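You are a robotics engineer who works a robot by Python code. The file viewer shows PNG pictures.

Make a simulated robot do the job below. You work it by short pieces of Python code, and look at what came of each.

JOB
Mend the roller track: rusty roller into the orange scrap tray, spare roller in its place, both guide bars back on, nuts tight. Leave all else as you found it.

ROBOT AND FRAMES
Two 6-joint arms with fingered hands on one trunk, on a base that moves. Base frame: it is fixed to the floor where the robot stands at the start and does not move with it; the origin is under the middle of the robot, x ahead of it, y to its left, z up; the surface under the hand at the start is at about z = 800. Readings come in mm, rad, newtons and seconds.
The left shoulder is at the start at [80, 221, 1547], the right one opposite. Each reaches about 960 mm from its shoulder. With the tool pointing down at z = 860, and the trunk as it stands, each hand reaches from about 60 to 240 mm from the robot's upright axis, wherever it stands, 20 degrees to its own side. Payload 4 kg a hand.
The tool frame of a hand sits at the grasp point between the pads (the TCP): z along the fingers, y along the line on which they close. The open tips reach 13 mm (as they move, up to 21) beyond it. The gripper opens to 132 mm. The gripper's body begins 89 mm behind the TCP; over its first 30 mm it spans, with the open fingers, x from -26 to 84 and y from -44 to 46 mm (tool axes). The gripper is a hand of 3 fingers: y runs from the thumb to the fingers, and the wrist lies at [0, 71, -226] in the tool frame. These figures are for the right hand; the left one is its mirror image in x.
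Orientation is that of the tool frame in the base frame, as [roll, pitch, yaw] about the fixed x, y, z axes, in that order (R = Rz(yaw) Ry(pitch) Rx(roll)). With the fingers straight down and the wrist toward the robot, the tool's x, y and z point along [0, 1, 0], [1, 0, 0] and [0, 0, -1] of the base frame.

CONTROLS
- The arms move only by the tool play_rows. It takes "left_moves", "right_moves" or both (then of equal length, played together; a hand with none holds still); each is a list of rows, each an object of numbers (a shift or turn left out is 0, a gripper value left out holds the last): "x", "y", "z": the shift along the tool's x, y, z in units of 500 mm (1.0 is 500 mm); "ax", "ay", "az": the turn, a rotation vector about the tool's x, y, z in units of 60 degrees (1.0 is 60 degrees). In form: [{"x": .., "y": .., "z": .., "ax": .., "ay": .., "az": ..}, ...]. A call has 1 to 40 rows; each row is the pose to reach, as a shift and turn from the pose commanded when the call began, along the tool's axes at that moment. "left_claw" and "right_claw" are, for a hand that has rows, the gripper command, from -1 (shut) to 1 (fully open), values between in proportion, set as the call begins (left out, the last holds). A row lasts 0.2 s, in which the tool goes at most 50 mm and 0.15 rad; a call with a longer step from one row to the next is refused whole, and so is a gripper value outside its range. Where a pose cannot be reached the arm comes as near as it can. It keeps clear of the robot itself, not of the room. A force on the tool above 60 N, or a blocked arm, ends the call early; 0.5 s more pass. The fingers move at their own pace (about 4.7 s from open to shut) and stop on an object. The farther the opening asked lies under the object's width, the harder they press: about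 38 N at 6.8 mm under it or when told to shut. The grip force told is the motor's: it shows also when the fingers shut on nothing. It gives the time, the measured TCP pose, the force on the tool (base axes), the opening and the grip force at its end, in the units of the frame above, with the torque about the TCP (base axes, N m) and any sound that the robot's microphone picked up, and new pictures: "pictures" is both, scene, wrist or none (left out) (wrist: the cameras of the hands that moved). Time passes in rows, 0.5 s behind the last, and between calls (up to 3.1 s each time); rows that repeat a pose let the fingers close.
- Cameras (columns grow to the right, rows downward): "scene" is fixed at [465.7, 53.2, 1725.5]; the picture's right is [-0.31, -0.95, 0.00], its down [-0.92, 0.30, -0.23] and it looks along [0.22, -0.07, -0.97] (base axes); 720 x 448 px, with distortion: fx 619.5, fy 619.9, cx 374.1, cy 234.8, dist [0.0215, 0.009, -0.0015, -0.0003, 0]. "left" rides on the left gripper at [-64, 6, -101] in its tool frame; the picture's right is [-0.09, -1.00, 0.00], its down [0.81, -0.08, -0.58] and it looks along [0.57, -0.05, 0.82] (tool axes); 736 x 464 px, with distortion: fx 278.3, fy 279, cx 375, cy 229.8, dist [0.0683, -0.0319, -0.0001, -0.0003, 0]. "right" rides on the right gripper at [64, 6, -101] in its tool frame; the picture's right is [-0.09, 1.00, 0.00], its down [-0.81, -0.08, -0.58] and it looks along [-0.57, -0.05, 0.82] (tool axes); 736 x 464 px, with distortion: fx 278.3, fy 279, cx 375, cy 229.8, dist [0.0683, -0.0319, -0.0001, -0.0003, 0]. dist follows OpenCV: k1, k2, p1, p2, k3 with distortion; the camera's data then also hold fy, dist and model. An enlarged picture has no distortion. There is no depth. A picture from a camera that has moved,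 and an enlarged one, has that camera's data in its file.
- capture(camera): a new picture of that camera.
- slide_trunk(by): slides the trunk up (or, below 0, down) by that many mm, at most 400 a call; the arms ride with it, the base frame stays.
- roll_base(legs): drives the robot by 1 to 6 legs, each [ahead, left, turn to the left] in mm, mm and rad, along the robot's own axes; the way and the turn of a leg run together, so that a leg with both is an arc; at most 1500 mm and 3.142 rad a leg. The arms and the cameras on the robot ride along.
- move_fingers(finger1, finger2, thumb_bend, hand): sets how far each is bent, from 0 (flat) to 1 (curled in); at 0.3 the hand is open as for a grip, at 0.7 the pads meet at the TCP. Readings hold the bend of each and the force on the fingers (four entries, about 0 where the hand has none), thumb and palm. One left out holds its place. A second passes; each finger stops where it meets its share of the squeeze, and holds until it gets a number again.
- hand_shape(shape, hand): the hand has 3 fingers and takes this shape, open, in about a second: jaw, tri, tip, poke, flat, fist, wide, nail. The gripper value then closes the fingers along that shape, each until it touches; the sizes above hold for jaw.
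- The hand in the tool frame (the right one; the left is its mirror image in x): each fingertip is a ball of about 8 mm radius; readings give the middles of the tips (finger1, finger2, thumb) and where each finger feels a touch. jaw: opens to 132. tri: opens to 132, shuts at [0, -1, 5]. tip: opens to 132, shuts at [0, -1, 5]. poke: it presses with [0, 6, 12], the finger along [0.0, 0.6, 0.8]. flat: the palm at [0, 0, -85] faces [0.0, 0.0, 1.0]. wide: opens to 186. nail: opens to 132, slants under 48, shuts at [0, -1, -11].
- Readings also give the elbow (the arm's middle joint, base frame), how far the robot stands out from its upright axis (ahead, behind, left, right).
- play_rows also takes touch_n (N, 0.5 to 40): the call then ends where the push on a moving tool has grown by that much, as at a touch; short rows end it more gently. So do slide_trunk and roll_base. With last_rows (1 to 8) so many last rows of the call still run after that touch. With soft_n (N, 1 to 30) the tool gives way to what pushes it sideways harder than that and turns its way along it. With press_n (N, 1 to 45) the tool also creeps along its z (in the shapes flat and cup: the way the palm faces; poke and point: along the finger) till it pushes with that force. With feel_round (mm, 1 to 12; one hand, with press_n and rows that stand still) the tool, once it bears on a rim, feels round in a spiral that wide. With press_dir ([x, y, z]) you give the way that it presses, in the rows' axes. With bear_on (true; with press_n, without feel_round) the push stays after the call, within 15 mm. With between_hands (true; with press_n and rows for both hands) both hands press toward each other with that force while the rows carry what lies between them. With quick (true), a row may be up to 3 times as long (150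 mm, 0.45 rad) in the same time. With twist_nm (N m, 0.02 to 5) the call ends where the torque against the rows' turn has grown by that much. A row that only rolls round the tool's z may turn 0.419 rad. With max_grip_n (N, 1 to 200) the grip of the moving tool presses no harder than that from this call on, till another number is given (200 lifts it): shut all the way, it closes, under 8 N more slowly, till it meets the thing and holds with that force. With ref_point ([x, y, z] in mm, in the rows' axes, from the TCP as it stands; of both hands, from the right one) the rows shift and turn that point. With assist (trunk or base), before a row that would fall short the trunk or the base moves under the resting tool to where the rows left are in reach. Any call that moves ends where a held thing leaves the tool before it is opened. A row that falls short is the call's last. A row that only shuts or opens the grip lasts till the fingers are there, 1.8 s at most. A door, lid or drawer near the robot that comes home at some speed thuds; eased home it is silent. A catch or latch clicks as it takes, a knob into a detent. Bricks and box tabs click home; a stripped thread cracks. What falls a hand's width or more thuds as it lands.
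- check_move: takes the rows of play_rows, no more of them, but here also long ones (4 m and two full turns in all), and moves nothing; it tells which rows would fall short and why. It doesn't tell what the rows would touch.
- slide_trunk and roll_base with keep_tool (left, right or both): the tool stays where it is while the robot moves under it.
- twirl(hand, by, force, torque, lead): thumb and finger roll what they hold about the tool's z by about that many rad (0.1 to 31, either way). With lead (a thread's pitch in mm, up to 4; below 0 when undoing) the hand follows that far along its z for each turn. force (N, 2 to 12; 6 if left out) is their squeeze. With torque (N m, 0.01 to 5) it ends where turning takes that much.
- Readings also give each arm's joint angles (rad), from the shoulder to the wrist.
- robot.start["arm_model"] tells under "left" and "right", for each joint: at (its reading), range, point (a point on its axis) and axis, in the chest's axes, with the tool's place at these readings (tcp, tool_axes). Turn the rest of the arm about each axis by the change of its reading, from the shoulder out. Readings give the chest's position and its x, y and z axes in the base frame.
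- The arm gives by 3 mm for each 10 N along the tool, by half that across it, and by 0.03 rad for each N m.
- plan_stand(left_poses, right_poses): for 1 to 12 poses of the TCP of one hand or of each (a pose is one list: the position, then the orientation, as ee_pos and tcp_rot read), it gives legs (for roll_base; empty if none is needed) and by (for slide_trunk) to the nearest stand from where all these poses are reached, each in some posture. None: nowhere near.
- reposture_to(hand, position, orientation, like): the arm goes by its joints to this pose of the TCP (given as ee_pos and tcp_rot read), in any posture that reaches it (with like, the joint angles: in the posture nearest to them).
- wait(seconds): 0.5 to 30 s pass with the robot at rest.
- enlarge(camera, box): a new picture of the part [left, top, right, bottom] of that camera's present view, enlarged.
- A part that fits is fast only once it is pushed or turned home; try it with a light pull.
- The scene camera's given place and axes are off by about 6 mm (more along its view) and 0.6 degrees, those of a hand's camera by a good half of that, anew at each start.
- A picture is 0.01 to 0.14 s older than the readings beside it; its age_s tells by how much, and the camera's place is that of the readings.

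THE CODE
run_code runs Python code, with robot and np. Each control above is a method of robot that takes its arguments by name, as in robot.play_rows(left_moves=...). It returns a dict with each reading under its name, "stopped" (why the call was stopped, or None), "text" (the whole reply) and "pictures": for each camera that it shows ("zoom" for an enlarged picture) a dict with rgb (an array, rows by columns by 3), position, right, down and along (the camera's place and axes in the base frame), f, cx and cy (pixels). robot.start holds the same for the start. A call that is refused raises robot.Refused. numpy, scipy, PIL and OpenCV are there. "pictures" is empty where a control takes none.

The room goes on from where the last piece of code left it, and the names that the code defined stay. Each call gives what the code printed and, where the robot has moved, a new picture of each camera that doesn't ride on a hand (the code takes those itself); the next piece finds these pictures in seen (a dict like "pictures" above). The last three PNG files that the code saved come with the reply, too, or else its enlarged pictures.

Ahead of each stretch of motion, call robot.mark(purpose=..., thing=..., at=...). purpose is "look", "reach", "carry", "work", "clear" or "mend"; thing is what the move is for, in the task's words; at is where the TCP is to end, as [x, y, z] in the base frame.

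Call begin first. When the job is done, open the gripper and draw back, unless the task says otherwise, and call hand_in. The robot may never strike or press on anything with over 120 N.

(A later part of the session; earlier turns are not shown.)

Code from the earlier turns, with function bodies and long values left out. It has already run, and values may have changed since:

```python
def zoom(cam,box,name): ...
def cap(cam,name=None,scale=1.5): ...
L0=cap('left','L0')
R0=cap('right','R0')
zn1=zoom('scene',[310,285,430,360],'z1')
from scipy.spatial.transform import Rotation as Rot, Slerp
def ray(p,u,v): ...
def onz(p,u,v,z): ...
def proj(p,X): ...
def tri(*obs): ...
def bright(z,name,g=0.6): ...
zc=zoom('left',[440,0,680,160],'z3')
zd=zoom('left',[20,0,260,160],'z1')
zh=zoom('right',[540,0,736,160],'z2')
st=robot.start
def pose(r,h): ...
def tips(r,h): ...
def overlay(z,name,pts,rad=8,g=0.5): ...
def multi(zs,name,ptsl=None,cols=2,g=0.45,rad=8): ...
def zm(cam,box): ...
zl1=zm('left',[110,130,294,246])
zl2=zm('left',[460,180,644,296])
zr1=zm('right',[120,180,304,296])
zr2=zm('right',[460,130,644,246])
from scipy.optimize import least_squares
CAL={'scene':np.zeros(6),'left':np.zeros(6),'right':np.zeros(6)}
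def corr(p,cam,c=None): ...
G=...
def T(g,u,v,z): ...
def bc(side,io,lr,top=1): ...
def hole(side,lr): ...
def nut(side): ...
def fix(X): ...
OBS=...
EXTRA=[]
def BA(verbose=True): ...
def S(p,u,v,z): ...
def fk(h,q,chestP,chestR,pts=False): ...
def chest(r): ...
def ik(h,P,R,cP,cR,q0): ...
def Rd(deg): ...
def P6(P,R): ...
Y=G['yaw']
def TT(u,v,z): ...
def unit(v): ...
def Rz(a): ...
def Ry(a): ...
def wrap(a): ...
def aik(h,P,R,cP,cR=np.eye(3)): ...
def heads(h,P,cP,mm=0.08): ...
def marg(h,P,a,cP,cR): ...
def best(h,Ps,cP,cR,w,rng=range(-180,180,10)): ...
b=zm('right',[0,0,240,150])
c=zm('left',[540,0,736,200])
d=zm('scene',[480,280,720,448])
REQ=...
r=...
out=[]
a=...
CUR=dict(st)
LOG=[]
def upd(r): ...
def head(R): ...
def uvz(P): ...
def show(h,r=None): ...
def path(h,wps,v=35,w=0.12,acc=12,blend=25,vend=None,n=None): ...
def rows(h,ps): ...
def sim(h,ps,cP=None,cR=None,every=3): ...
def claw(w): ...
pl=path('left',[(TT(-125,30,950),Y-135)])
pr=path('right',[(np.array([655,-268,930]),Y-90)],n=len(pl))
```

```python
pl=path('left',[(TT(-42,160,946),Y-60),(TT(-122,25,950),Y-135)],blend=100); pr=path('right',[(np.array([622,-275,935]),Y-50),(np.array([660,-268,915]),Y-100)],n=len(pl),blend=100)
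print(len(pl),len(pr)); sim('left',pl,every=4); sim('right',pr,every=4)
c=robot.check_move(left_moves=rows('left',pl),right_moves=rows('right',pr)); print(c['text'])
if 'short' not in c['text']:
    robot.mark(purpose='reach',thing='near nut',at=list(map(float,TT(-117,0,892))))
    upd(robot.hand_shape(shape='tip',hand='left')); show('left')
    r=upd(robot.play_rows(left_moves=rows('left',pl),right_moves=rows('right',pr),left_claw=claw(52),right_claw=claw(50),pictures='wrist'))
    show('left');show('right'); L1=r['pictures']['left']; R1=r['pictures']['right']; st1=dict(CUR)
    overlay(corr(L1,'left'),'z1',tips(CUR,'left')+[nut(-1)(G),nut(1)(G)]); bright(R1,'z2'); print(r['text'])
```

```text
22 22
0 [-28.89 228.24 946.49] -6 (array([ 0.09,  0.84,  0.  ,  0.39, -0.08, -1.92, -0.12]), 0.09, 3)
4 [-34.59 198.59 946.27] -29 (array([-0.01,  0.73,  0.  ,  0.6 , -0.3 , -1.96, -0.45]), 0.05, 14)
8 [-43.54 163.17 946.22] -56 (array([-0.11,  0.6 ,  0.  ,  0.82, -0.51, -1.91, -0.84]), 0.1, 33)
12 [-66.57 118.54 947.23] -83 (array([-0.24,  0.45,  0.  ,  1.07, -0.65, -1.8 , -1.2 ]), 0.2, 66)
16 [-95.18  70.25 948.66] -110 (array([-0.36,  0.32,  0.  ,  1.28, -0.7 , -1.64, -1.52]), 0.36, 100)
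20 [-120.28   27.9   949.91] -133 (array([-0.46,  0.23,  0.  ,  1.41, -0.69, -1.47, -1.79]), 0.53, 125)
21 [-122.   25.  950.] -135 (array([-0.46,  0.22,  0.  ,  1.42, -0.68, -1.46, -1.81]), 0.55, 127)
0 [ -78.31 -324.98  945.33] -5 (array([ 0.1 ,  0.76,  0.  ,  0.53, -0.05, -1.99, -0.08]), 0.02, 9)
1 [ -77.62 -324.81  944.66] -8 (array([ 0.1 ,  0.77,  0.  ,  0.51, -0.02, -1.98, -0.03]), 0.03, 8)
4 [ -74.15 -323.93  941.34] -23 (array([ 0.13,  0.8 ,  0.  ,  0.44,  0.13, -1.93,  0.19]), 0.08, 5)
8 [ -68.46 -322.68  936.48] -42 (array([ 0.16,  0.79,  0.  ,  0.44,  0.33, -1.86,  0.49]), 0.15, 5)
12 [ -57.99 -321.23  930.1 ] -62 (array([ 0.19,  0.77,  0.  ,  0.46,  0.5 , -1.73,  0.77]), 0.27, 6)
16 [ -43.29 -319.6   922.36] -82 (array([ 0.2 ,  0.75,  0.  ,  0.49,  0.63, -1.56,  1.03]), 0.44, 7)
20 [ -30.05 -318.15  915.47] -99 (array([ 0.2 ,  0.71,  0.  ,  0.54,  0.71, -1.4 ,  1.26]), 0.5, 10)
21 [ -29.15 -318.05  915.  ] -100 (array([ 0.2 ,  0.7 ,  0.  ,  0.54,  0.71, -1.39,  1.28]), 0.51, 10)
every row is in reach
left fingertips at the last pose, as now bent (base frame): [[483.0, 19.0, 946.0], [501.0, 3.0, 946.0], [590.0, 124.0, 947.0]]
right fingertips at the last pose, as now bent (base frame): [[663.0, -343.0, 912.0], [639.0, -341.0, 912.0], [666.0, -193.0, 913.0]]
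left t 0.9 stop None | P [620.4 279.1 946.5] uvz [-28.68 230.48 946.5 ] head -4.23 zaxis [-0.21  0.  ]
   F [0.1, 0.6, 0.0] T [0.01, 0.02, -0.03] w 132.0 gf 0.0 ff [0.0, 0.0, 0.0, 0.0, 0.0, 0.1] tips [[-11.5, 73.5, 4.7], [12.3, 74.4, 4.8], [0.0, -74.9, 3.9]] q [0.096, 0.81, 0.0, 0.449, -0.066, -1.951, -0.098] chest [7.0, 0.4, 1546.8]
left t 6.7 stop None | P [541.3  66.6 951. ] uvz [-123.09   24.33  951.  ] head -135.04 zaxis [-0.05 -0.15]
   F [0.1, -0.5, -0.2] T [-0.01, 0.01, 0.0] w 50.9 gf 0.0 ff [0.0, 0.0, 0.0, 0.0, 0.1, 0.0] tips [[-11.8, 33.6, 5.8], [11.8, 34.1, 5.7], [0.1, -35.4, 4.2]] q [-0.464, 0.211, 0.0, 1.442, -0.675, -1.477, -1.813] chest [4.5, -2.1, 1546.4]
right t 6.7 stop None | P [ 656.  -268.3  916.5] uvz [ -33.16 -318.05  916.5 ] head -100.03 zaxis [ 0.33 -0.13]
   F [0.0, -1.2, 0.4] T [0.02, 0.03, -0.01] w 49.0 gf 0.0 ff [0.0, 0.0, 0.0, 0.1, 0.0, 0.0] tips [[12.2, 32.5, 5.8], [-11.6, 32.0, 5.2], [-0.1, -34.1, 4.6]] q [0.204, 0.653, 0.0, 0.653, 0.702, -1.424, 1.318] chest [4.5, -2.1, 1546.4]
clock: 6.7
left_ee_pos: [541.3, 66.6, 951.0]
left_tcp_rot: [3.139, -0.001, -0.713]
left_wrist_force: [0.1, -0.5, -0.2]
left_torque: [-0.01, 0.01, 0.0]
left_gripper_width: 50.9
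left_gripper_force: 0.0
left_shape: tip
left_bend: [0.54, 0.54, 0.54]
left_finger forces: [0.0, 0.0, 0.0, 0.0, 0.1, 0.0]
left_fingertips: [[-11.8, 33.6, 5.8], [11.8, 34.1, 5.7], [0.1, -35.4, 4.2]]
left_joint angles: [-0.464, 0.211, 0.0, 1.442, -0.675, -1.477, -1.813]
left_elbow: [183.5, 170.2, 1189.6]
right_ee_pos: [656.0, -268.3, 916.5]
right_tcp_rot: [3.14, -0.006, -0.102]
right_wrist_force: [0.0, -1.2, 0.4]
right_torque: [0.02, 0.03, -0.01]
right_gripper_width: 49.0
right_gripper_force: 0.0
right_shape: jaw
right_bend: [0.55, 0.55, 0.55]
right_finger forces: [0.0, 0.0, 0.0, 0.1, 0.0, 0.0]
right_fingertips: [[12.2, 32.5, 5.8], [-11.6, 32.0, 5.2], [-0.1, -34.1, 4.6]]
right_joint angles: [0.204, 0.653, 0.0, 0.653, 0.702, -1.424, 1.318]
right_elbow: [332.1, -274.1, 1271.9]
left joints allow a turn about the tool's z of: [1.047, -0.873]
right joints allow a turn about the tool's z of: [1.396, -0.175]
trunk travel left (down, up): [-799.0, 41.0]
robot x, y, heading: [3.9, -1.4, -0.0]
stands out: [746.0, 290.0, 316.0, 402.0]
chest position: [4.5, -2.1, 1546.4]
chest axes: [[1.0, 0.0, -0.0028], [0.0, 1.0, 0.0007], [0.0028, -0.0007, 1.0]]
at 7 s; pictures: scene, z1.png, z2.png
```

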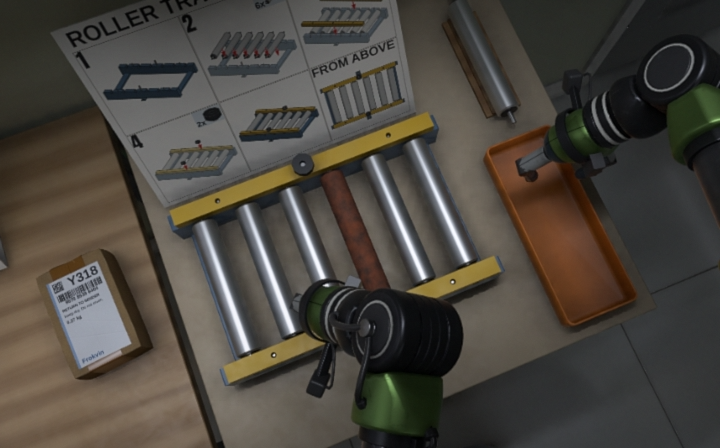

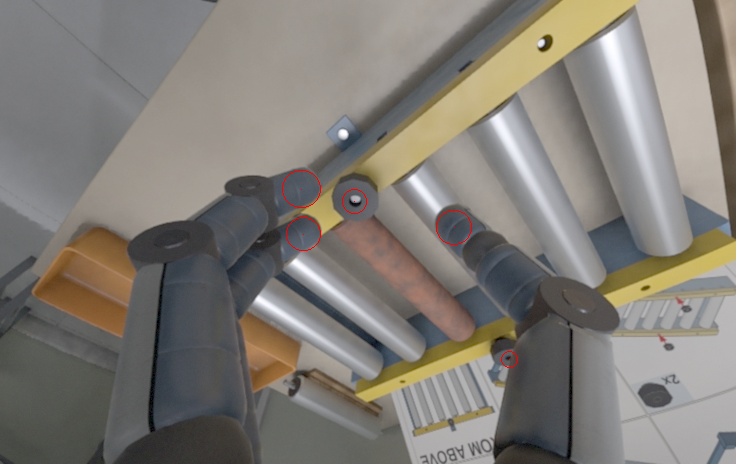

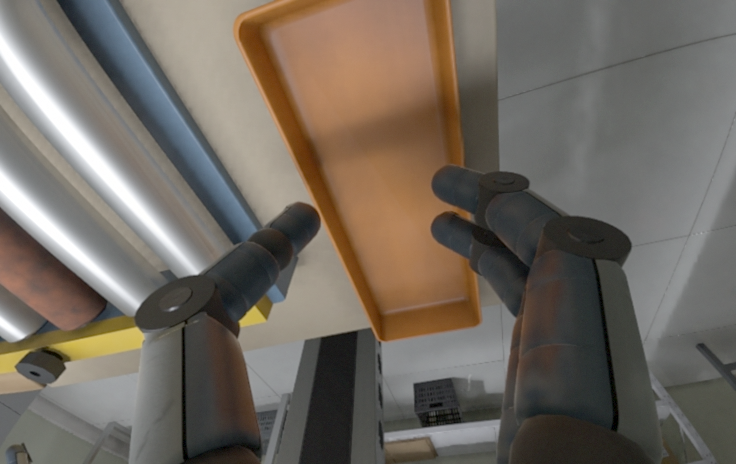

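```python
def zat(cam,ref,X,w=120):
    u,v=proj(corr(ref,cam),X); H,W=ref['rgb'].shape[:2]; hh=w*H/W
    l=np.clip(u-w/2,0,W-w); t=np.clip(v-hh/2,0,H-hh); return zm(cam,[l,t,l+w,t+hh])
a1=zat('left',L1,nut(-1)(G)); a2=zat('left',L1,hole(-1,1)(G)); a3=zat('left',L1,hole(1,1)(G)); a4=zat('left',L1,hole(1,-1)(G)); a5=zat('left',L1,nut(1)(G)); a6=zat('right',R1,nut(-1)(G))
multi([corr(z,'left') for z in (a1,a2,a3,a4,a5)]+[corr(a6,'right')],'z1',[[nut(-1)(G)],[hole(-1,1)(G)],[hole(1,1)(G)],[hole(1,-1)(G)],[nut(1)(G)],[nut(-1)(G)]],rad=0.5)
```

```text
tile 736 461
at 7 s; pictures: z1.png
```

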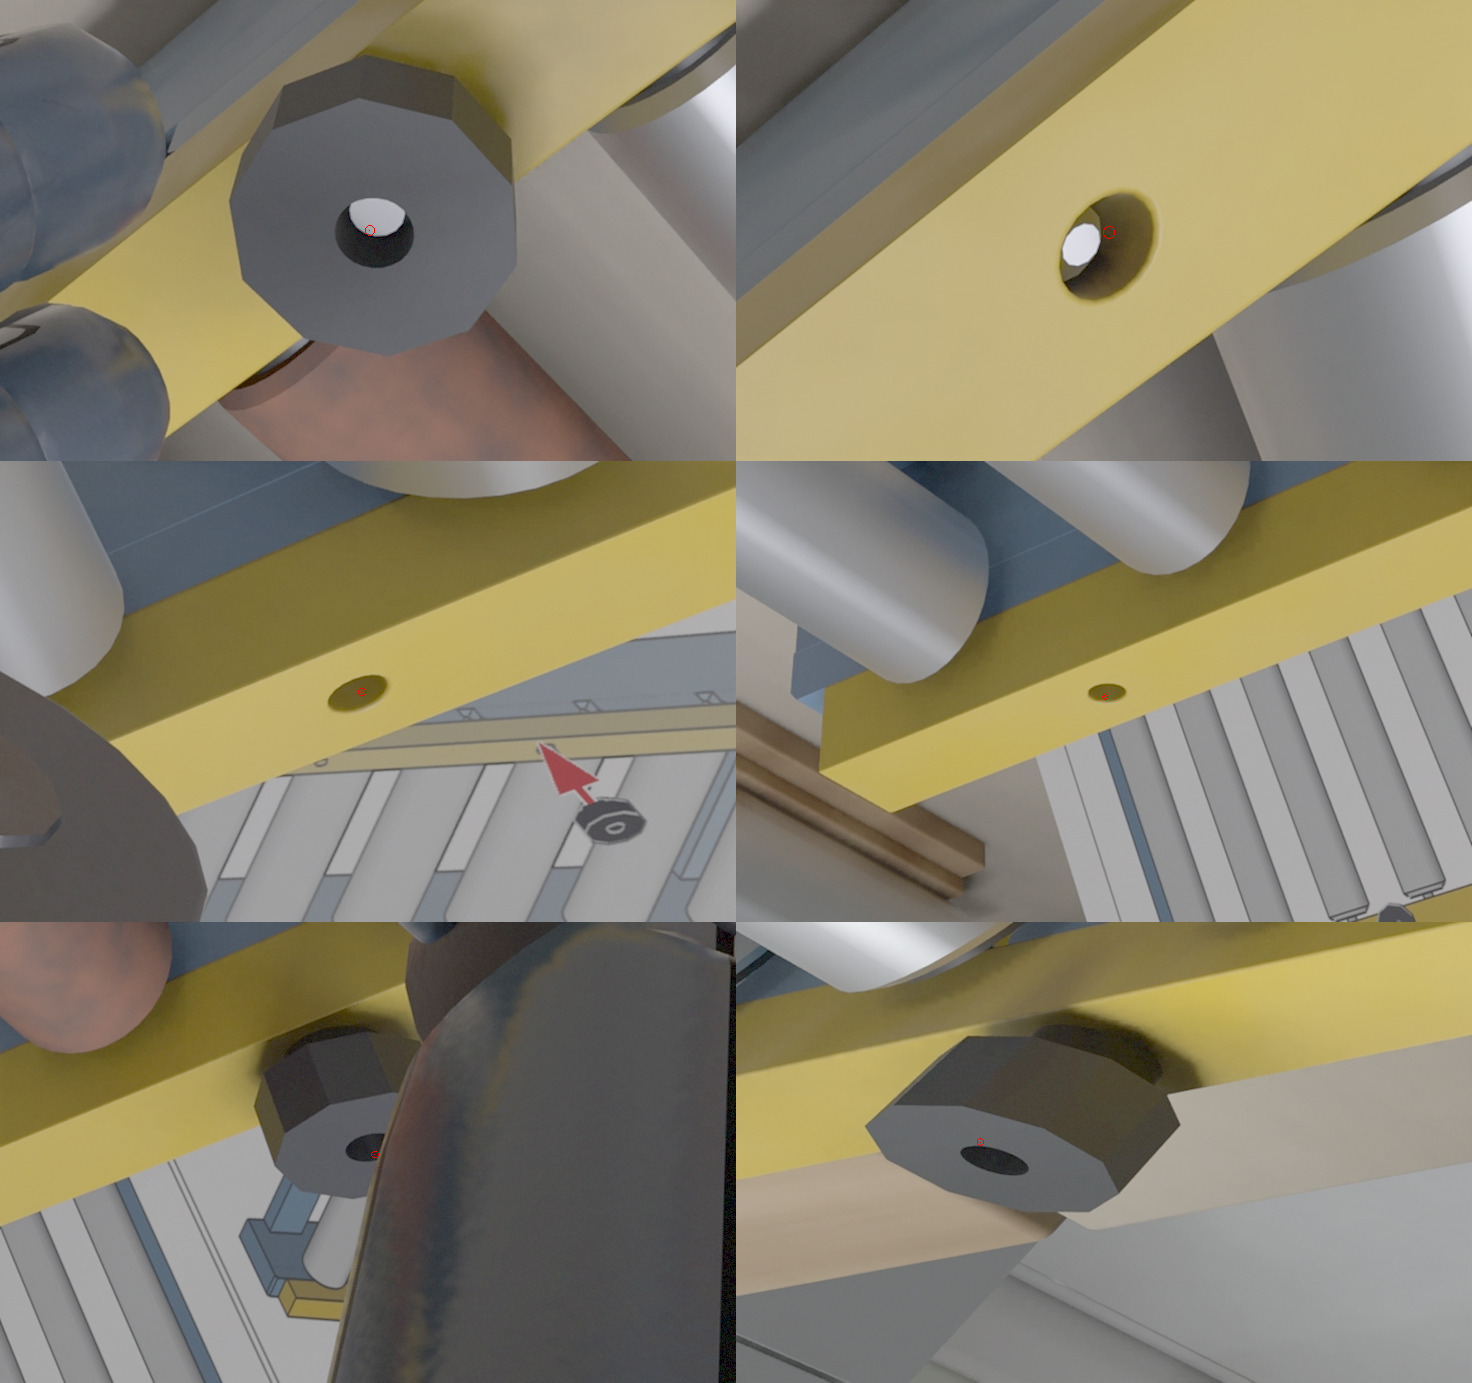

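```python
OBS+=[('left',a1,374,232,nut(-1),4),('left',a2,374,245,hole(-1,1),5),('left',a3,357,232,hole(1,1),4),('left',a4,371,231,hole(1,-1),4),('left',a5,368,225,nut(1),4),('right',a6,258,238,nut(-1),8),
('left',a4,84,309,bc(1,-1,-1),4),('left',a4,156,351,bc(1,1,-1),4)]
BA(); Y=G['yaw']
robot.mark(purpose='reach',thing='near nut',at=list(map(float,TT(-117,0,892))))
r=upd(robot.roll_base(legs=[[201,-105,0.262]],keep_tool='both')); print(r['text']); show('left'); show('right')
```

```text
{'cx': (665.98, 0.49), 'cy': (51.22, 0.38), 'yaw': (4.17, 0.11), 'zt': (874.93, 1.12), 'bl': (398.64, 0.97), 'bw': (23.47, 0.26), 'sp': (233.49, 0.62), 'bh': (17.13, 0.59), 'ztab': (802.25, 1.69), 'ph': (131.72, 0.36), 'nh': (17.3, 0.57), 'rl': (418.27, 1.32), 'ax': (771.09, 3.75), 'ay': (-271.6, 2.15), 'az': (821.81, 6.47), 'k1x': (796.35, 3.05), 'k1y': (-238.82, 1.41), 'k2x': (801.38, 3.06), 'k2y': (-298.12, 2.17), 'kz': (809.1, 4.94)}
{'scene': array([ 1.72,  1.84,  1.98, -0.2 , -0.32,  0.02]), 'left': array([-0.54, -2.05, -2.39, -0.18, -0.06, -0.19]), 'right': array([-0.39, -0.4 , -0.02,  0.06, -0.12,  0.32])}
res [-0.1  0.2  0.6 -0.3 -1.  -0.3  0.3 -0.2 -0.6 -0.6 -0.8 -0.5  0.4  0.4
 -0.2 -0.3  0.8  0.7 -0.2 -0.3  0.  -0.2  0.   0.4  0.2  0.1  0.3  0.3
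  0.2  0.7  0.4  0.2  0.1 -0.5 -0.8 -0.1  0.6  0.3  0.1  0.2 -0.1  0.3
 -0.  -0.2 -0.4 -0.   0.  -0.  -0.2  0.1 -0.1 -0.1  0.6 -0.4 -0.3 -0.4
  0.1  0.   1.2 -0.1 -0.1  0.   0.3  0.5  0.1  0.  -0.2  0.2  0.1  0.2
  0.2 -0.1  0.  -0.1 -0.3 -0.  -0.1  0.1 -0.1  0.1 -0.2 -0.2  0.1 -0.1
 -0.3  0.   0.9  0.1 -0.6 -1.  -0.5  0.4 -0.7 -0.1]
clock: 12.0
left_ee_pos: [539.1, 66.4, 952.1]
left_tcp_rot: [3.138, 0.0, -0.711]
left_wrist_force: [-0.2, 0.3, 0.4]
left_torque: [-0.02, 0.03, 0.0]
left_gripper_width: 50.9
left_gripper_force: 0.0
left_shape: tip
left_bend: [0.54, 0.54, 0.54]
left_finger forces: [0.1, 0.0, 0.0, 0.0, 0.1, 0.0]
left_fingertips: [[-11.8, 33.6, 5.8], [11.8, 34.1, 5.7], [0.1, -35.4, 4.2]]
left_joint angles: [-0.759, -0.227, 0.0, 1.923, -0.677, -1.534, -1.812]
left_elbow: [188.3, 179.8, 1175.3]
right_ee_pos: [654.3, -269.9, 919.7]
right_tcp_rot: [3.139, 0.0, -0.1]
right_wrist_force: [-0.2, 0.1, -0.3]
right_torque: [-0.02, -0.01, -0.02]
right_gripper_width: 49.0
right_gripper_force: 0.0
right_shape: jaw
right_bend: [0.55, 0.55, 0.55]
right_finger forces: [0.0, 0.0, 0.0, 0.0, 0.0, 0.0]
right_fingertips: [[12.2, 32.5, 5.8], [-11.6, 32.0, 5.2], [-0.1, -34.1, 4.6]]
right_joint angles: [0.48, -0.19, 0.0, 1.796, 0.693, -1.67, 1.497]
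right_elbow: [311.2, -262.8, 1169.4]
trunk travel left (down, up): [-799.0, 41.0]
robot x, y, heading: [210.4, -76.7, 0.256]
stands out: [465.0, 290.0, 326.0, 430.0]
chest position: [213.6, -77.3, 1546.5]
chest axes: [[0.9667, 0.2558, -0.0012], [-0.2558, 0.9667, 0.0004], [0.0012, -0.0001, 1.0]]
left t 12.0 stop None | P [539.1  66.4 952.1] uvz [-125.44   24.37  952.1 ] head -134.91 zaxis [-0.13 -0.16]
   F [-0.2, 0.3, 0.4] T [-0.02, 0.03, 0.0] w 50.9 gf 0.0 ff [0.1, 0.0, 0.0, 0.0, 0.1, 0.0] tips [[-11.8, 33.6, 5.8], [11.8, 34.1, 5.7], [0.1, -35.4, 4.2]] q [-0.759, -0.227, 0.0, 1.923, -0.677, -1.534, -1.812] chest [213.6, -77.3, 1546.5]
right t 12.0 stop None | P [ 654.3 -269.9  919.7] uvz [ -34.99 -319.42  919.7 ] head -99.9 zaxis [-0.01 -0.15]
   F [-0.2, 0.1, -0.3] T [-0.02, -0.01, -0.02] w 49.0 gf 0.0 ff [0.0, 0.0, 0.0, 0.0, 0.0, 0.0] tips [[12.2, 32.5, 5.8], [-11.6, 32.0, 5.2], [-0.1, -34.1, 4.6]] q [0.48, -0.19, 0.0, 1.796, 0.693, -1.67, 1.497] chest [213.6, -77.3, 1546.5]
at 12 s; pictures: scene
```

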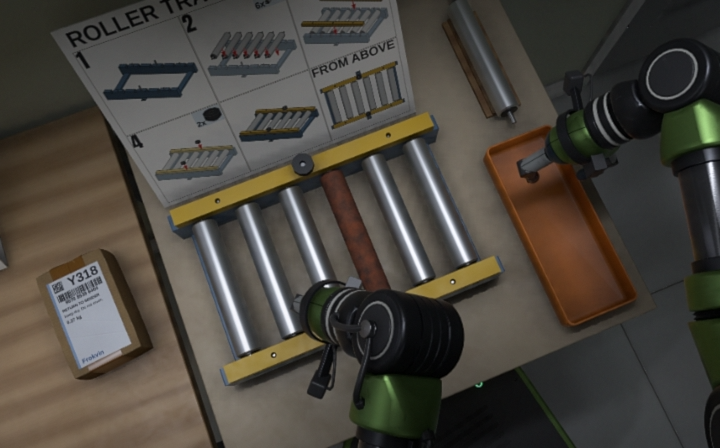

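```python
r=upd(robot.slide_trunk(by=-70,keep_tool='both')); show('left'); show('right')
print(np.array([marg(h,P,a,*chest(CUR)) for h,P,a in REQ]))
L2=cap('left')
b1=zat('left',L2,nut(-1)(G)); b2=zat('left',L2,hole(-1,1)(G)); b3=zat('left',L2,hole(1,1)(G)); b4=zat('left',L2,hole(1,-1)(G))
multi([corr(z,'left') for z in (b1,b2,b3,b4)],'z1',[[nut(-1)(G)],[hole(-1,1)(G)],[hole(1,1)(G)],[hole(1,-1)(G)]],rad=0.5)
```

```text
left t 13.7 stop None | P [538.1  66.3 952.8] uvz [-126.45   24.34  952.8 ] head -134.91 zaxis [-0.13 -0.16]
   F [0.1, 0.2, -0.1] T [0.0, 0.01, -0.01] w 50.9 gf 0.1 ff [0.0, 0.1, 0.1, 0.1, 0.0, 0.0] tips [[-11.8, 33.6, 5.8], [11.8, 34.1, 5.7], [0.1, -35.4, 4.2]] q [-0.761, -0.204, 0.0, 2.105, -0.684, -1.693, -1.939] chest [212.4, -77.9, 1478.0]
right t 13.7 stop None | P [ 654.9 -268.5  919.8] uvz [ -34.29 -318.07  919.8 ] head -99.9 zaxis [ 0.04 -0.15]
   F [-0.3, 0.3, -0.7] T [-0.02, -0.03, 0.04] w 49.0 gf 0.1 ff [0.0, 0.0, 0.1, 0.1, 0.0, 0.0] tips [[12.2, 32.5, 5.8], [-11.6, 32.0, 5.2], [-0.1, -34.1, 4.6]] q [0.48, -0.187, 0.0, 1.991, 0.716, -1.824, 1.628] chest [212.4, -77.9, 1478.0]
[0.46 0.41 0.22 0.18 0.67 0.42 0.45 0.34 0.72 0.6  0.38 0.74 0.59 0.27
 0.14 0.17]
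tile 736 461
at 14 s; pictures: scene, z1.png
```

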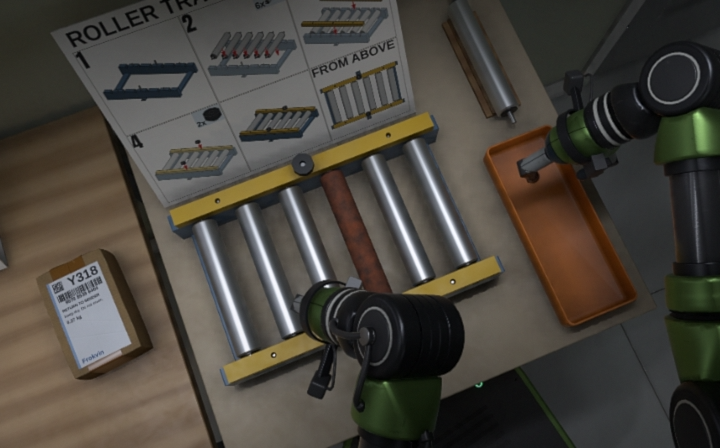

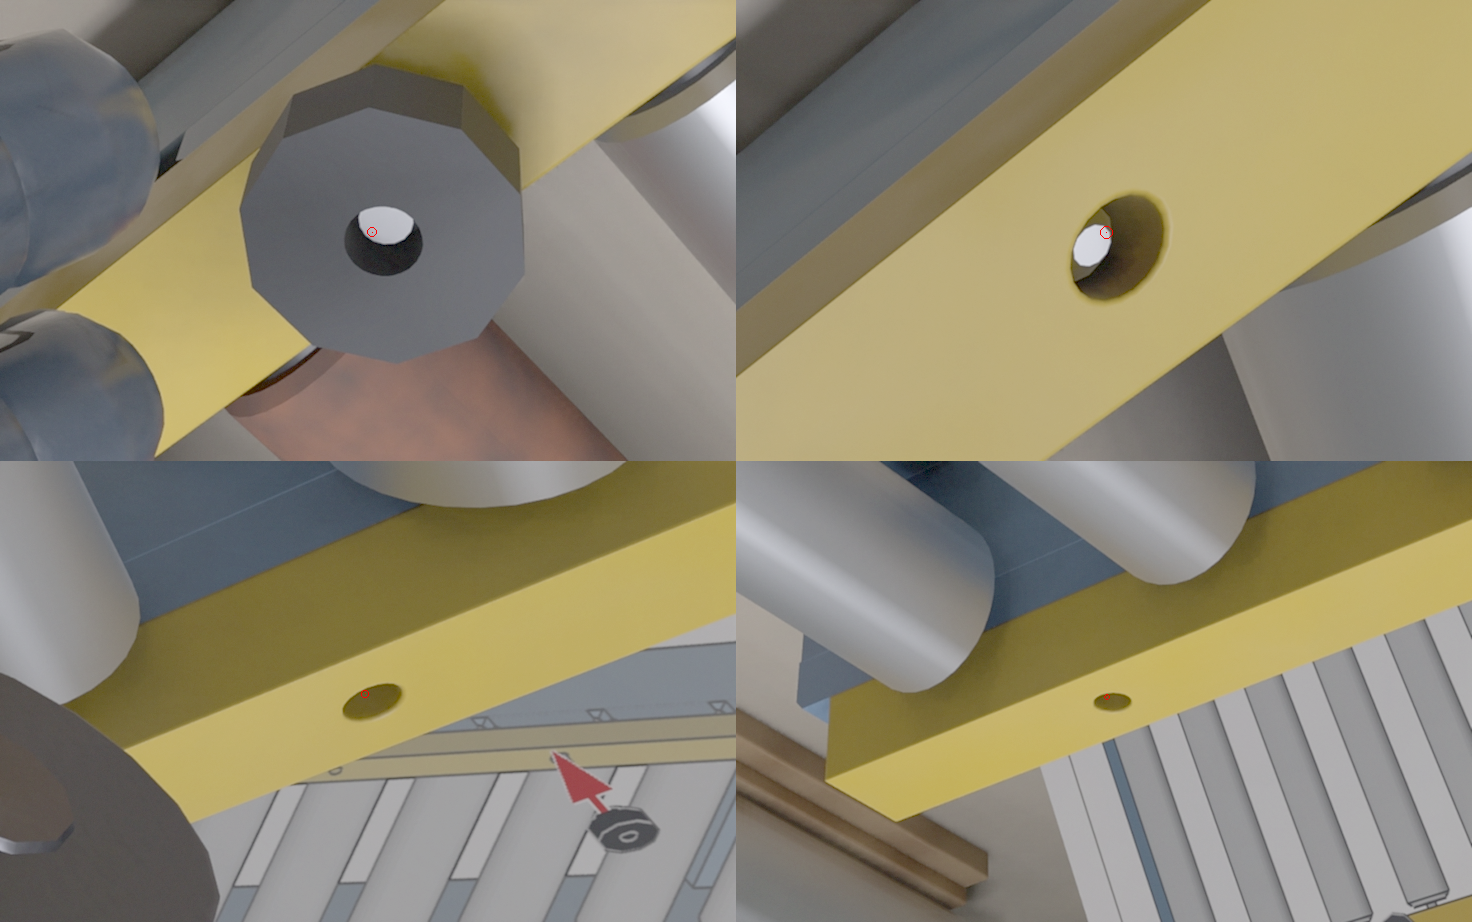

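```python
MOUNT={}
for h,p in (('left',L0),('right',R0)):
    P,R=pose(st,h); M=np.array([p['right'],p['down'],p['along']]).T; MOUNT[h]=(R.T@(p['position']-P),R.T@M); print(h,MOUNT[h][0],np.round(MOUNT[h][1].T,4).tolist())
for h,p in (('left',L1),('right',R1)):
    P,R=pose(st1,h); M=np.array([p['right'],p['down'],p['along']]).T; MOUNT[h]=(R.T@(p['position']-P),R.T@M); print(h,MOUNT[h][0],np.round(MOUNT[h][1].T,4).tolist())
for h in ('left','right'):
    p=st['pictures'][h];P,R=pose(st,h); M=np.array([p['right'],p['down'],p['along']]).T; print(h,R.T@(p['position']-P),np.round((R.T@M).T,4).tolist())
def campose(p,h):
    M=np.array([p['right'],p['down'],p['along']]).T; R=Rot.from_matrix(M@MOUNT[h][1].T).as_matrix(); return np.array(p['position'])-R@MOUNT[h][0],R
P,R=campose(L2,'left'); print(P,Rot.from_matrix(R).as_euler('xyz').tolist(),CUR['left_ee_pos'],CUR['left_tcp_rot'])
N1=onz(corr(b1,'left'),383,241,892.2); print(N1,uvz(N1))
for P in (TT(-117,0,891),TT(-117,0,910),TT(117,0,891),TT(117,0,910)):
    print([a for a in range(-250,0,10) if marg('left',P,a,*chest(CUR))>0.05])
```

```text
left [ -63.89    6.99 -100.51] [[-0.0936, -0.9956, -0.0], [0.814, -0.0766, -0.5758], [0.5733, -0.0539, 0.8176]]
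right [  66.      5.88 -102.52] [[-0.0918, 0.9958, -0.001], [-0.8148, -0.0758, -0.5749], [-0.5725, -0.0519, 0.8181]]
left [ -66.75    7.04 -101.45] [[-0.0944, -0.9956, -0.0006], [0.8157, -0.077, -0.5734], [0.5707, -0.0547, 0.8192]]
right [  65.24    5.91 -103.5 ] [[-0.0935, 0.9956, 0.0009], [-0.8148, -0.076, -0.5748], [-0.5722, -0.0545, 0.8184]]
left [ -63.89    6.99 -100.51] [[-0.0936, -0.9956, -0.0], [0.814, -0.0766, -0.5758], [0.5733, -0.0539, 0.8176]]
right [  66.      5.88 -102.52] [[-0.0918, 0.9958, -0.001], [-0.8148, -0.0758, -0.5749], [-0.5725, -0.0519, 0.8181]]
[541.07  66.39 952.43] [3.137673737552806, -0.001543887814708933, -0.7125583690226505] [538.1, 66.3, 952.8] [3.138, 0.0, -0.711]
[551.12  43.01 892.2 ] [-115.16    0.17  892.2 ]
[-250, -240, -230, -220, -190, -180, -170, -160, -150, -140, -130, -120, -110, -100]
[-250, -240, -230, -220, -190, -180, -170, -160, -150, -140, -130, -120, -110]
[-250, -240, -230, -220, -210, -180, -170, -160, -150, -140, -130, -120, -110, -100, -90, -80, -70, -60]
[-250, -240, -230, -220, -210, -180, -170, -160, -150, -140, -130, -120, -110, -100, -90, -80, -70, -60, -50]
at 14 s; pictures: none, as the robot has not moved
```

```python
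def nominal(h):
    s=1 if h=='left' else -1
    al=unit([64*s,-6,91.5]); ri=unit([-6,-64*s,0]); return np.array([-64.*s,6,-101]),np.array([ri,np.cross(al,ri),al]).T
MOUNT={h:nominal(h) for h in ('left','right')}; print(MOUNT['left'][1].T.round(4).tolist(),MOUNT['right'][1].T.round(4).tolist())
def withpose(p,h,P,R,c=None):
    q=dict(p); q['position']=P+R@MOUNT[h][0]; q['right'],q['down'],q['along']=(R@MOUNT[h][1]).T; return corr(q,h,c)
def intool(p,h,c=None): return withpose(p,h,np.zeros(3),np.eye(3),c)
def avgpose(p,h,r):
    P1,R1_=campose(p,h); P2,R2_=pose(r,h); return (P1+P2)/2,Rot.from_matrix([R1_,R2_]).mean().as_matrix()
VIEW={'L0':('left',)+avgpose(L0,'left',st),'R0':('right',)+avgpose(R0,'right',st),'L1':('left',)+avgpose(L1,'left',st1),'R1':('right',)+avgpose(R1,'right',st1),'L2':('left',)+avgpose(L2,'left',CUR)}
vid={id(zc):'L0',id(zd):'L0',id(zh):'R0',id(a6):'R1'}; vid.update({id(z):'L1' for z in (a1,a2,a3,a4,a5)})
OB=[]
for cam,p,u,v,f,s in OBS:
    if cam=='scene': OB.append(('scene',p,u,v,f,s))
    elif id(p) in vid: OB.append((vid[id(p)],p,u,v,f,min(s,3)))
OB+=[('L2',b1,383,241,nut(-1),2),('L2',b2,384,246,hole(-1,1),3),('L2',b3,373,241,hole(1,1),2),('L2',b4,377,241,hole(1,-1),2),('L2',b4,90,319,bc(1,-1,-1),3),('L2',b4,162,360,bc(1,1,-1),3)]
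TIPOB=[('left',zl1,345,186,st['left_fingertips'][0],10),('left',zl2,1075-736,198,st['left_fingertips'][2],10),('right',zr1,360,653-461,st['right_fingertips'][2],10),('right',zr2,1118-736,632-461,st['right_fingertips'][0],10)]
G['nr']=16.;G['na']=0.
def ncorner(k): return lambda g:nut(-1)(g)+g['nr']*np.array([np.cos(g['na']+k*np.pi/5),np.sin(g['na']+k*np.pi/5),0])
cb1=[(368,107),(463,130),(521,194),(524,273),(480,338),(400,361),(313,344),(252,288),(240,210),(284,136)]
ca1=[(357,98),(453,119),(513,183),(517,264),(471,330),(390,355),(303,337),(242,280),(230,201),(273,127)]
cs1=[(397,186),(384,229),(349,257),(305,258),(268,233),(253,190),(265,147),(301,119),(346,118),(382,143)]
ang=lambda X:np.arctan2(X[1],X[0])
G['na']=ang(onz(corr(b1,'left'),*cb1[0],892.2)-N1)
for v_,p,cam,cs in (('L2',b1,'left',cb1),('L1',a1,'left',ca1),('scene',zn1,'scene',cs1)):
    X=np.array([onz(corr(p,cam),u,v,892.2) for u,v in cs]); X-=X.mean(0); print(np.linalg.norm(X,axis=1))
    for (u,v),x in zip(cs,X): OB.append((v_,p,u,v,ncorner(int(round((ang(x)-G['na'])/(np.pi/5)))),2))
VP={}
def BA2(verbose=True):
    keys=list(G); cams=list(CAL); vs=list(VIEW); n=len(keys)
    x0=np.r_[[G[k] for k in keys],np.concatenate([CAL[c] for c in cams]),np.zeros(6*len(vs))]
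    def unpack(x):
        V={v:x[n+18+6*i:n+24+6*i] for i,v in enumerate(vs)}
        return dict(zip(keys,x[:n])),{c:x[n+6*i:n+6*i+6] for i,c in enumerate(cams)},V,{v:(VIEW[v][1]+V[v][:3],Rot.from_rotvec(V[v][3:]/1000).as_matrix()@VIEW[v][2]) for v in vs}
    def res(x):
        g,C,V,PV=unpack(x);r=[];cache={}
        for v_,p,u,v,f,s in OB:
            if id(p) not in cache: cache[id(p)]=corr(p,'scene',C['scene']) if v_=='scene' else withpose(p,VIEW[v_][0],*PV[v_],C[VIEW[v_][0]])
            r+=list((proj(cache[id(p)],f(g))-[u,v])/s)
        for h,p,u,v,X,s in TIPOB: r+=list((proj(intool(p,h,C[h]),X)-[u,v])/s)
        r+=list(C['scene']/[4,4,7,.4,.4,.4])+list(C['left']/[2,2,3,.25,.25,.25])+list(C['right']/[2,2,3,.25,.25,.25])
        for v_ in vs: r+=list(V[v_]/[.8,.8,.8,1.2,1.2,1.2])
        for e in EXTRA: r+=list(np.atleast_1d(e(g,PV)))
        return np.array(r)
    s=least_squares(res,x0); g,C,V,PV=unpack(s.x); G.update(g); CAL.update(C); VP.update(PV)
    sd=np.sqrt(np.diag(np.linalg.pinv(s.jac.T@s.jac)))
    if verbose:
        print({k:(round(float(g[k]),2),round(float(sd[i]),2)) for i,k in enumerate(keys)}); print(C); print(V); print('rms',np.sqrt(np.mean(s.fun**2)),'max',np.abs(s.fun).max(),np.argmax(np.abs(s.fun))//2)
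BA2(); Y=G['yaw']
P,R=VP['L2']; print(uvz(P),'nut in tool',R.T@(nut(-1)(G)-P))
```

```text
[[-0.0933, -0.9956, 0.0], [0.8147, -0.0764, -0.5748], [0.5723, -0.0537, 0.8183]] [[-0.0933, 0.9956, 0.0], [-0.8147, -0.0764, -0.5748], [-0.5723, -0.0537, 0.8183]]
[16.01 15.95 15.97 15.8  16.28 15.75 15.96 16.16 15.97 16.19]
[15.88 16.02 16.1  15.89 16.19 15.93 16.04 16.1  15.85 16.11]
[16.04 15.99 16.21 16.11 16.1  16.04 16.22 16.28 16.24 16.14]
{'cx': (666.35, 0.63), 'cy': (50.76, 0.51), 'yaw': (4.16, 0.12), 'zt': (875.25, 1.21), 'bl': (398.1, 1.1), 'bw': (23.47, 0.25), 'sp': (233.11, 0.68), 'bh': (17.07, 0.59), 'ztab': (802.82, 1.77), 'ph': (131.54, 0.4), 'nh': (17.18, 0.39), 'rl': (417.58, 1.42), 'ax': (771.04, 3.88), 'ay': (-271.34, 2.38), 'az': (822.78, 7.0), 'k1x': (796.33, 3.18), 'k1y': (-238.64, 1.57), 'k2x': (801.32, 3.19), 'k2y': (-297.89, 2.41), 'kz': (810.02, 5.44), 'nr': (15.99, 0.07), 'na': (2.58, 0.0)}
{'scene': array([ 2.32,  2.82,  2.93, -0.11, -0.34,  0.03]), 'left': array([-1.02, -2.24, -2.41, -0.12, -0.08, -0.19]), 'right': array([-0.35, -0.99, -2.03,  0.05, -0.12,  0.33])}
{'L0': array([ 0.33, -0.19, -0.1 , -0.01, -0.21,  0.2 ]), 'R0': array([ 0.03, -0.25,  0.1 , -0.07, -0.05, -0.1 ]), 'L1': array([-0.41,  0.38,  0.48,  0.05, -0.37,  0.16]), 'R1': array([ 0.5 ,  0.2 , -0.18, -0.11, -0.07, -0.4 ]), 'L2': array([-0.28, -0.08, -0.05, -0.22,  0.16, -0.18])}
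rms 0.5585304622806927 max 1.8133611514624874 74
[-126.95   25.39  952.73] nut in tool [25.3  10.41 60.33]
at 14 s; pictures: none, as the robot has not moved
```

```python
CMD={'left':VP['L2'],'right':avgpose(cap('right'),'right',CUR)}
def path(h,wps,v=35,w=0.12,acc=12,blend=25,vend=None,n=None,start=None):
    P0,R0=start or CMD[h]; a0=head(R0); k=v/w
    a1=wps[0][1]
    if a1 is not None: a0=a0+360*np.round((a1-a0)/360)
    pts=[np.r_[P0,np.radians(a0)*k]]
    for P,a in wps: pts.append(np.r_[P,pts[-1][3] if a is None else np.radians(a)*k])
    D=[pts[0]]
    for i in range(1,len(pts)-1):
        A,B,C=pts[i-1:i+2]; la,lc=np.linalg.norm(A-B),np.linalg.norm(C-B); bl=blend[i-1] if np.ndim(blend) else blend
        s=B+(A-B)*min(bl/la,1 if i==1 else .5); e=B+(C-B)*min(bl/lc,1 if i==len(pts)-2 else .5)
        for t in np.linspace(0,1,15): D.append((1-t)**2*s+2*t*(1-t)*B+t*t*e)
    D.append(pts[-1]); D=np.array(D); dd=np.diff(D,axis=0)
    s=np.r_[0,np.cumsum(np.maximum(np.linalg.norm(dd[:,:3],axis=1),abs(dd[:,3])))]; L=s[-1]
    for N in range(n or 1,200):
        i=np.arange(N); sp=np.minimum(v,np.minimum(acc*(i+.7),(vend or acc)*(N-i-.3)))
        if sp.sum()>=L: break
    ss=np.cumsum(sp)*L/sp.sum(); Q=np.array([np.interp(ss,s,D[:,j]) for j in range(4)]).T
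    E=Rot.from_matrix(Rd(a0).T@R0).as_rotvec()
    return [(q[:3],Rd(np.degrees(q[3]/k))@Rot.from_rotvec(E*(1-(t/L if a1 is not None else 0))).as_matrix()) for q,t in zip(Q,ss)]
def rows(h,ps):
    P0,R0=CMD[h]; o=[]
    for P,R in ps:
        d=R0.T@(P-P0)/500; a=Rot.from_matrix(R0.T@R).as_rotvec()/(np.pi/3)
        o.append(dict(zip(('x','y','z','ax','ay','az'),map(float,np.r_[d,a]))))
    return o
PIC={}
STD=set(st.keys())
def extra(r):
    for l in r['text'].split('\n'):
        k=l.split(':')[0]
        if k not in STD and 'joints allow' not in l: print('   >>',l)
def report(h,r):
    upd(r); show(h); extra(r)
    PIC[h]=r['pictures'][h] if h in r['pictures'] else cap(h)
    P,R=campose(PIC[h],h); print('   cam uvz',uvz(P),round(head(R)-G['yaw'],2),np.degrees(R[:2,2]),' cmd uvz',uvz(CMD[h][0]),round(head(CMD[h][1])-G['yaw'],2))
def play(h,ps,w=None,check=True,**kw):
    rw=rows(h,ps)
    if check:
        c=robot.check_move(**{h+'_moves':rw})
        if 'every row is in reach' not in c['text']: print(c['text']); sim(h,ps); raise RuntimeError('unreachable')
    if w is not None: kw[h+'_claw']=claw(w)
    r=robot.play_rows(**{h+'_moves':rw},pictures='wrist',**kw)
    if r['stopped'] or 'press_n' in kw or 'soft_n' in kw: CMD[h]=avgpose(r['pictures'][h],h,r)
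    else: CMD[h]=ps[-1]
    report(h,r); return r
UN=G['sp']/2
robot.mark(purpose='reach',thing='near nut',at=list(map(float,TT(-UN,0,891.4))))
r=play('left',path('left',[(TT(-UN,0,915),Y-140),(TT(-UN,0,891.4),Y-140)],v=20,acc=8,vend=5,blend=10),w=46)
def ztool(h,X,w=120):
    ref=PIC[h]; u,v=proj(intool(ref,h),X); H,W=ref['rgb'].shape[:2]; hh=w*H/W
    l=np.clip(u-w/2,0,W-w); t=np.clip(v-hh/2,0,H-hh); return zm(h,[l,t,l+w,t+hh])
c1=ztool('left',[0,0,0],200); overlay(intool(c1,'left'),'z1',CUR['left_fingertips']+[[0,0,-1]]); bright(PIC['left'],'z2')
```

```text
left t 15.5 stop None | P [551.3  41.2 890.5] uvz [-115.44   -1.19  890.5 ] head -139.88 zaxis [-0.15 -0.06]
   F [0.3, -0.2, 0.5] T [-0.01, 0.02, 0.01] w 43.8 gf 0.0 ff [0.0, 0.1, 0.0, 0.1, 0.0, 0.1] tips [[-12.6, 30.1, 6.4], [11.7, 30.1, 6.1], [0.8, -32.7, 3.3]] q [-0.806, -0.18, 0.0, 1.901, -0.672, -1.529, -1.859] chest [212.3, -78.0, 1478.0]
   cam uvz [-116.56    0.25  890.66] -139.85 [-0.07 -0.02]  cmd uvz [-116.55   -0.    891.4 ] -140.0
at 16 s; pictures: scene, z1.png, z2.png
```

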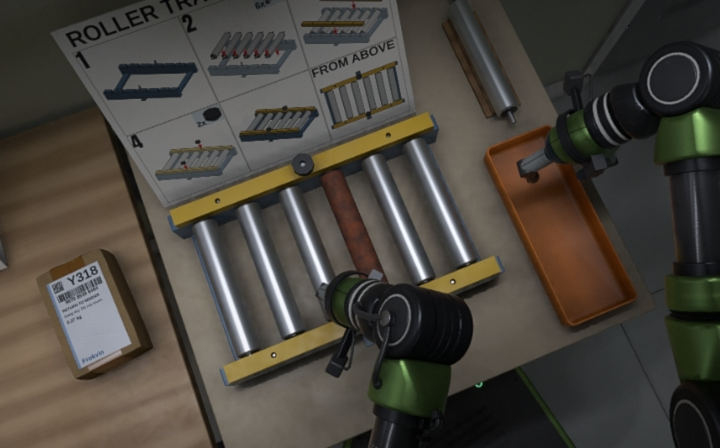

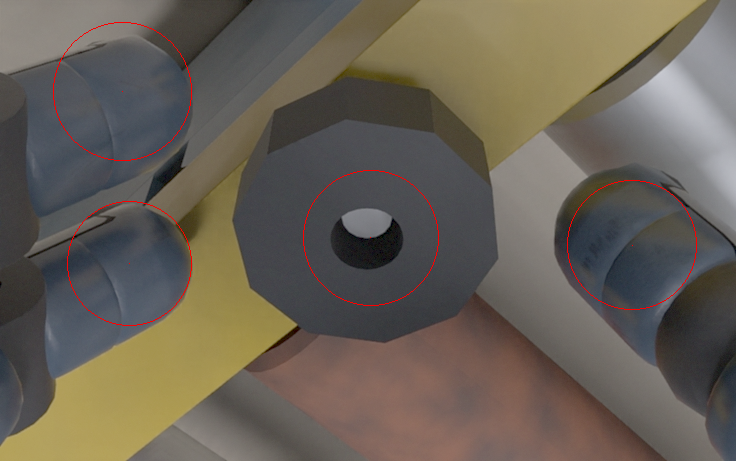

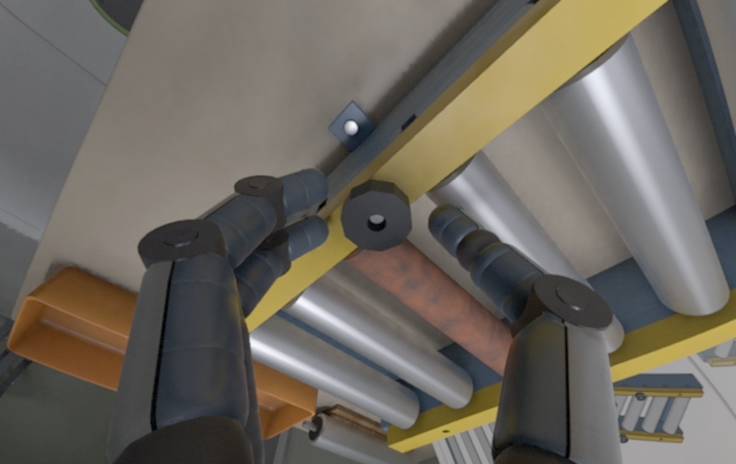

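```python
NEAR0=dict(zoom=c1,pic=PIC['left'],cmd=CMD['left'],cur=dict(CUR))
robot.mark(purpose='work',thing='near nut',at=list(map(float,TT(-UN,0,904))))
r=robot.twirl(hand='left',by=-6.3,force=8,lead=-2.0); report('left',r); print({k:v for k,v in r.items() if k not in STD})
c2=ztool('left',[0,0,0],200); multi([intool(c1,'left'),intool(c2,'left')],'z1',[[[0,0,-1]]]*2,rad=.5); bright(PIC['left'],'z2')
```

```text
left t 77.4 stop None | P [548.9  41.2 890.7] uvz [-117.83   -1.01  890.7 ] head -120.23 zaxis [ 0.45 -0.26]
   F [-0.5, 0.8, 0.4] T [-0.02, 0.0, -0.01] w 32.7 gf 0.1 ff [0.1, 0.0, 0.1, 0.0, 0.1, 0.0] tips [[-11.8, 25.4, 6.3], [12.3, 24.9, 4.9], [0.2, -25.3, 3.6]] q [-0.815, -0.126, 0.0, 1.85, -0.705, -1.744, -1.587] chest [212.4, -78.1, 1478.0]
   >> left_mean force: [0.19, -0.2, -0.59]
   >> right_mean force: [-0.28, -0.07, 0.03]
   >> fingers rolled: -4.538
   >> strokes: 8
   cam uvz [-116.88   -1.11  890.61] -120.35 [ 0.5  -0.44]  cmd uvz [-116.55   -0.    891.4 ] -140.0
{'left_mean force': [0.19, -0.2, -0.59], 'right_mean force': [-0.28, -0.07, 0.03], 'fingers rolled': -4.538, 'strokes': 8}
tile 736 461
at 77 s; pictures: scene, z1.png, z2.png
```

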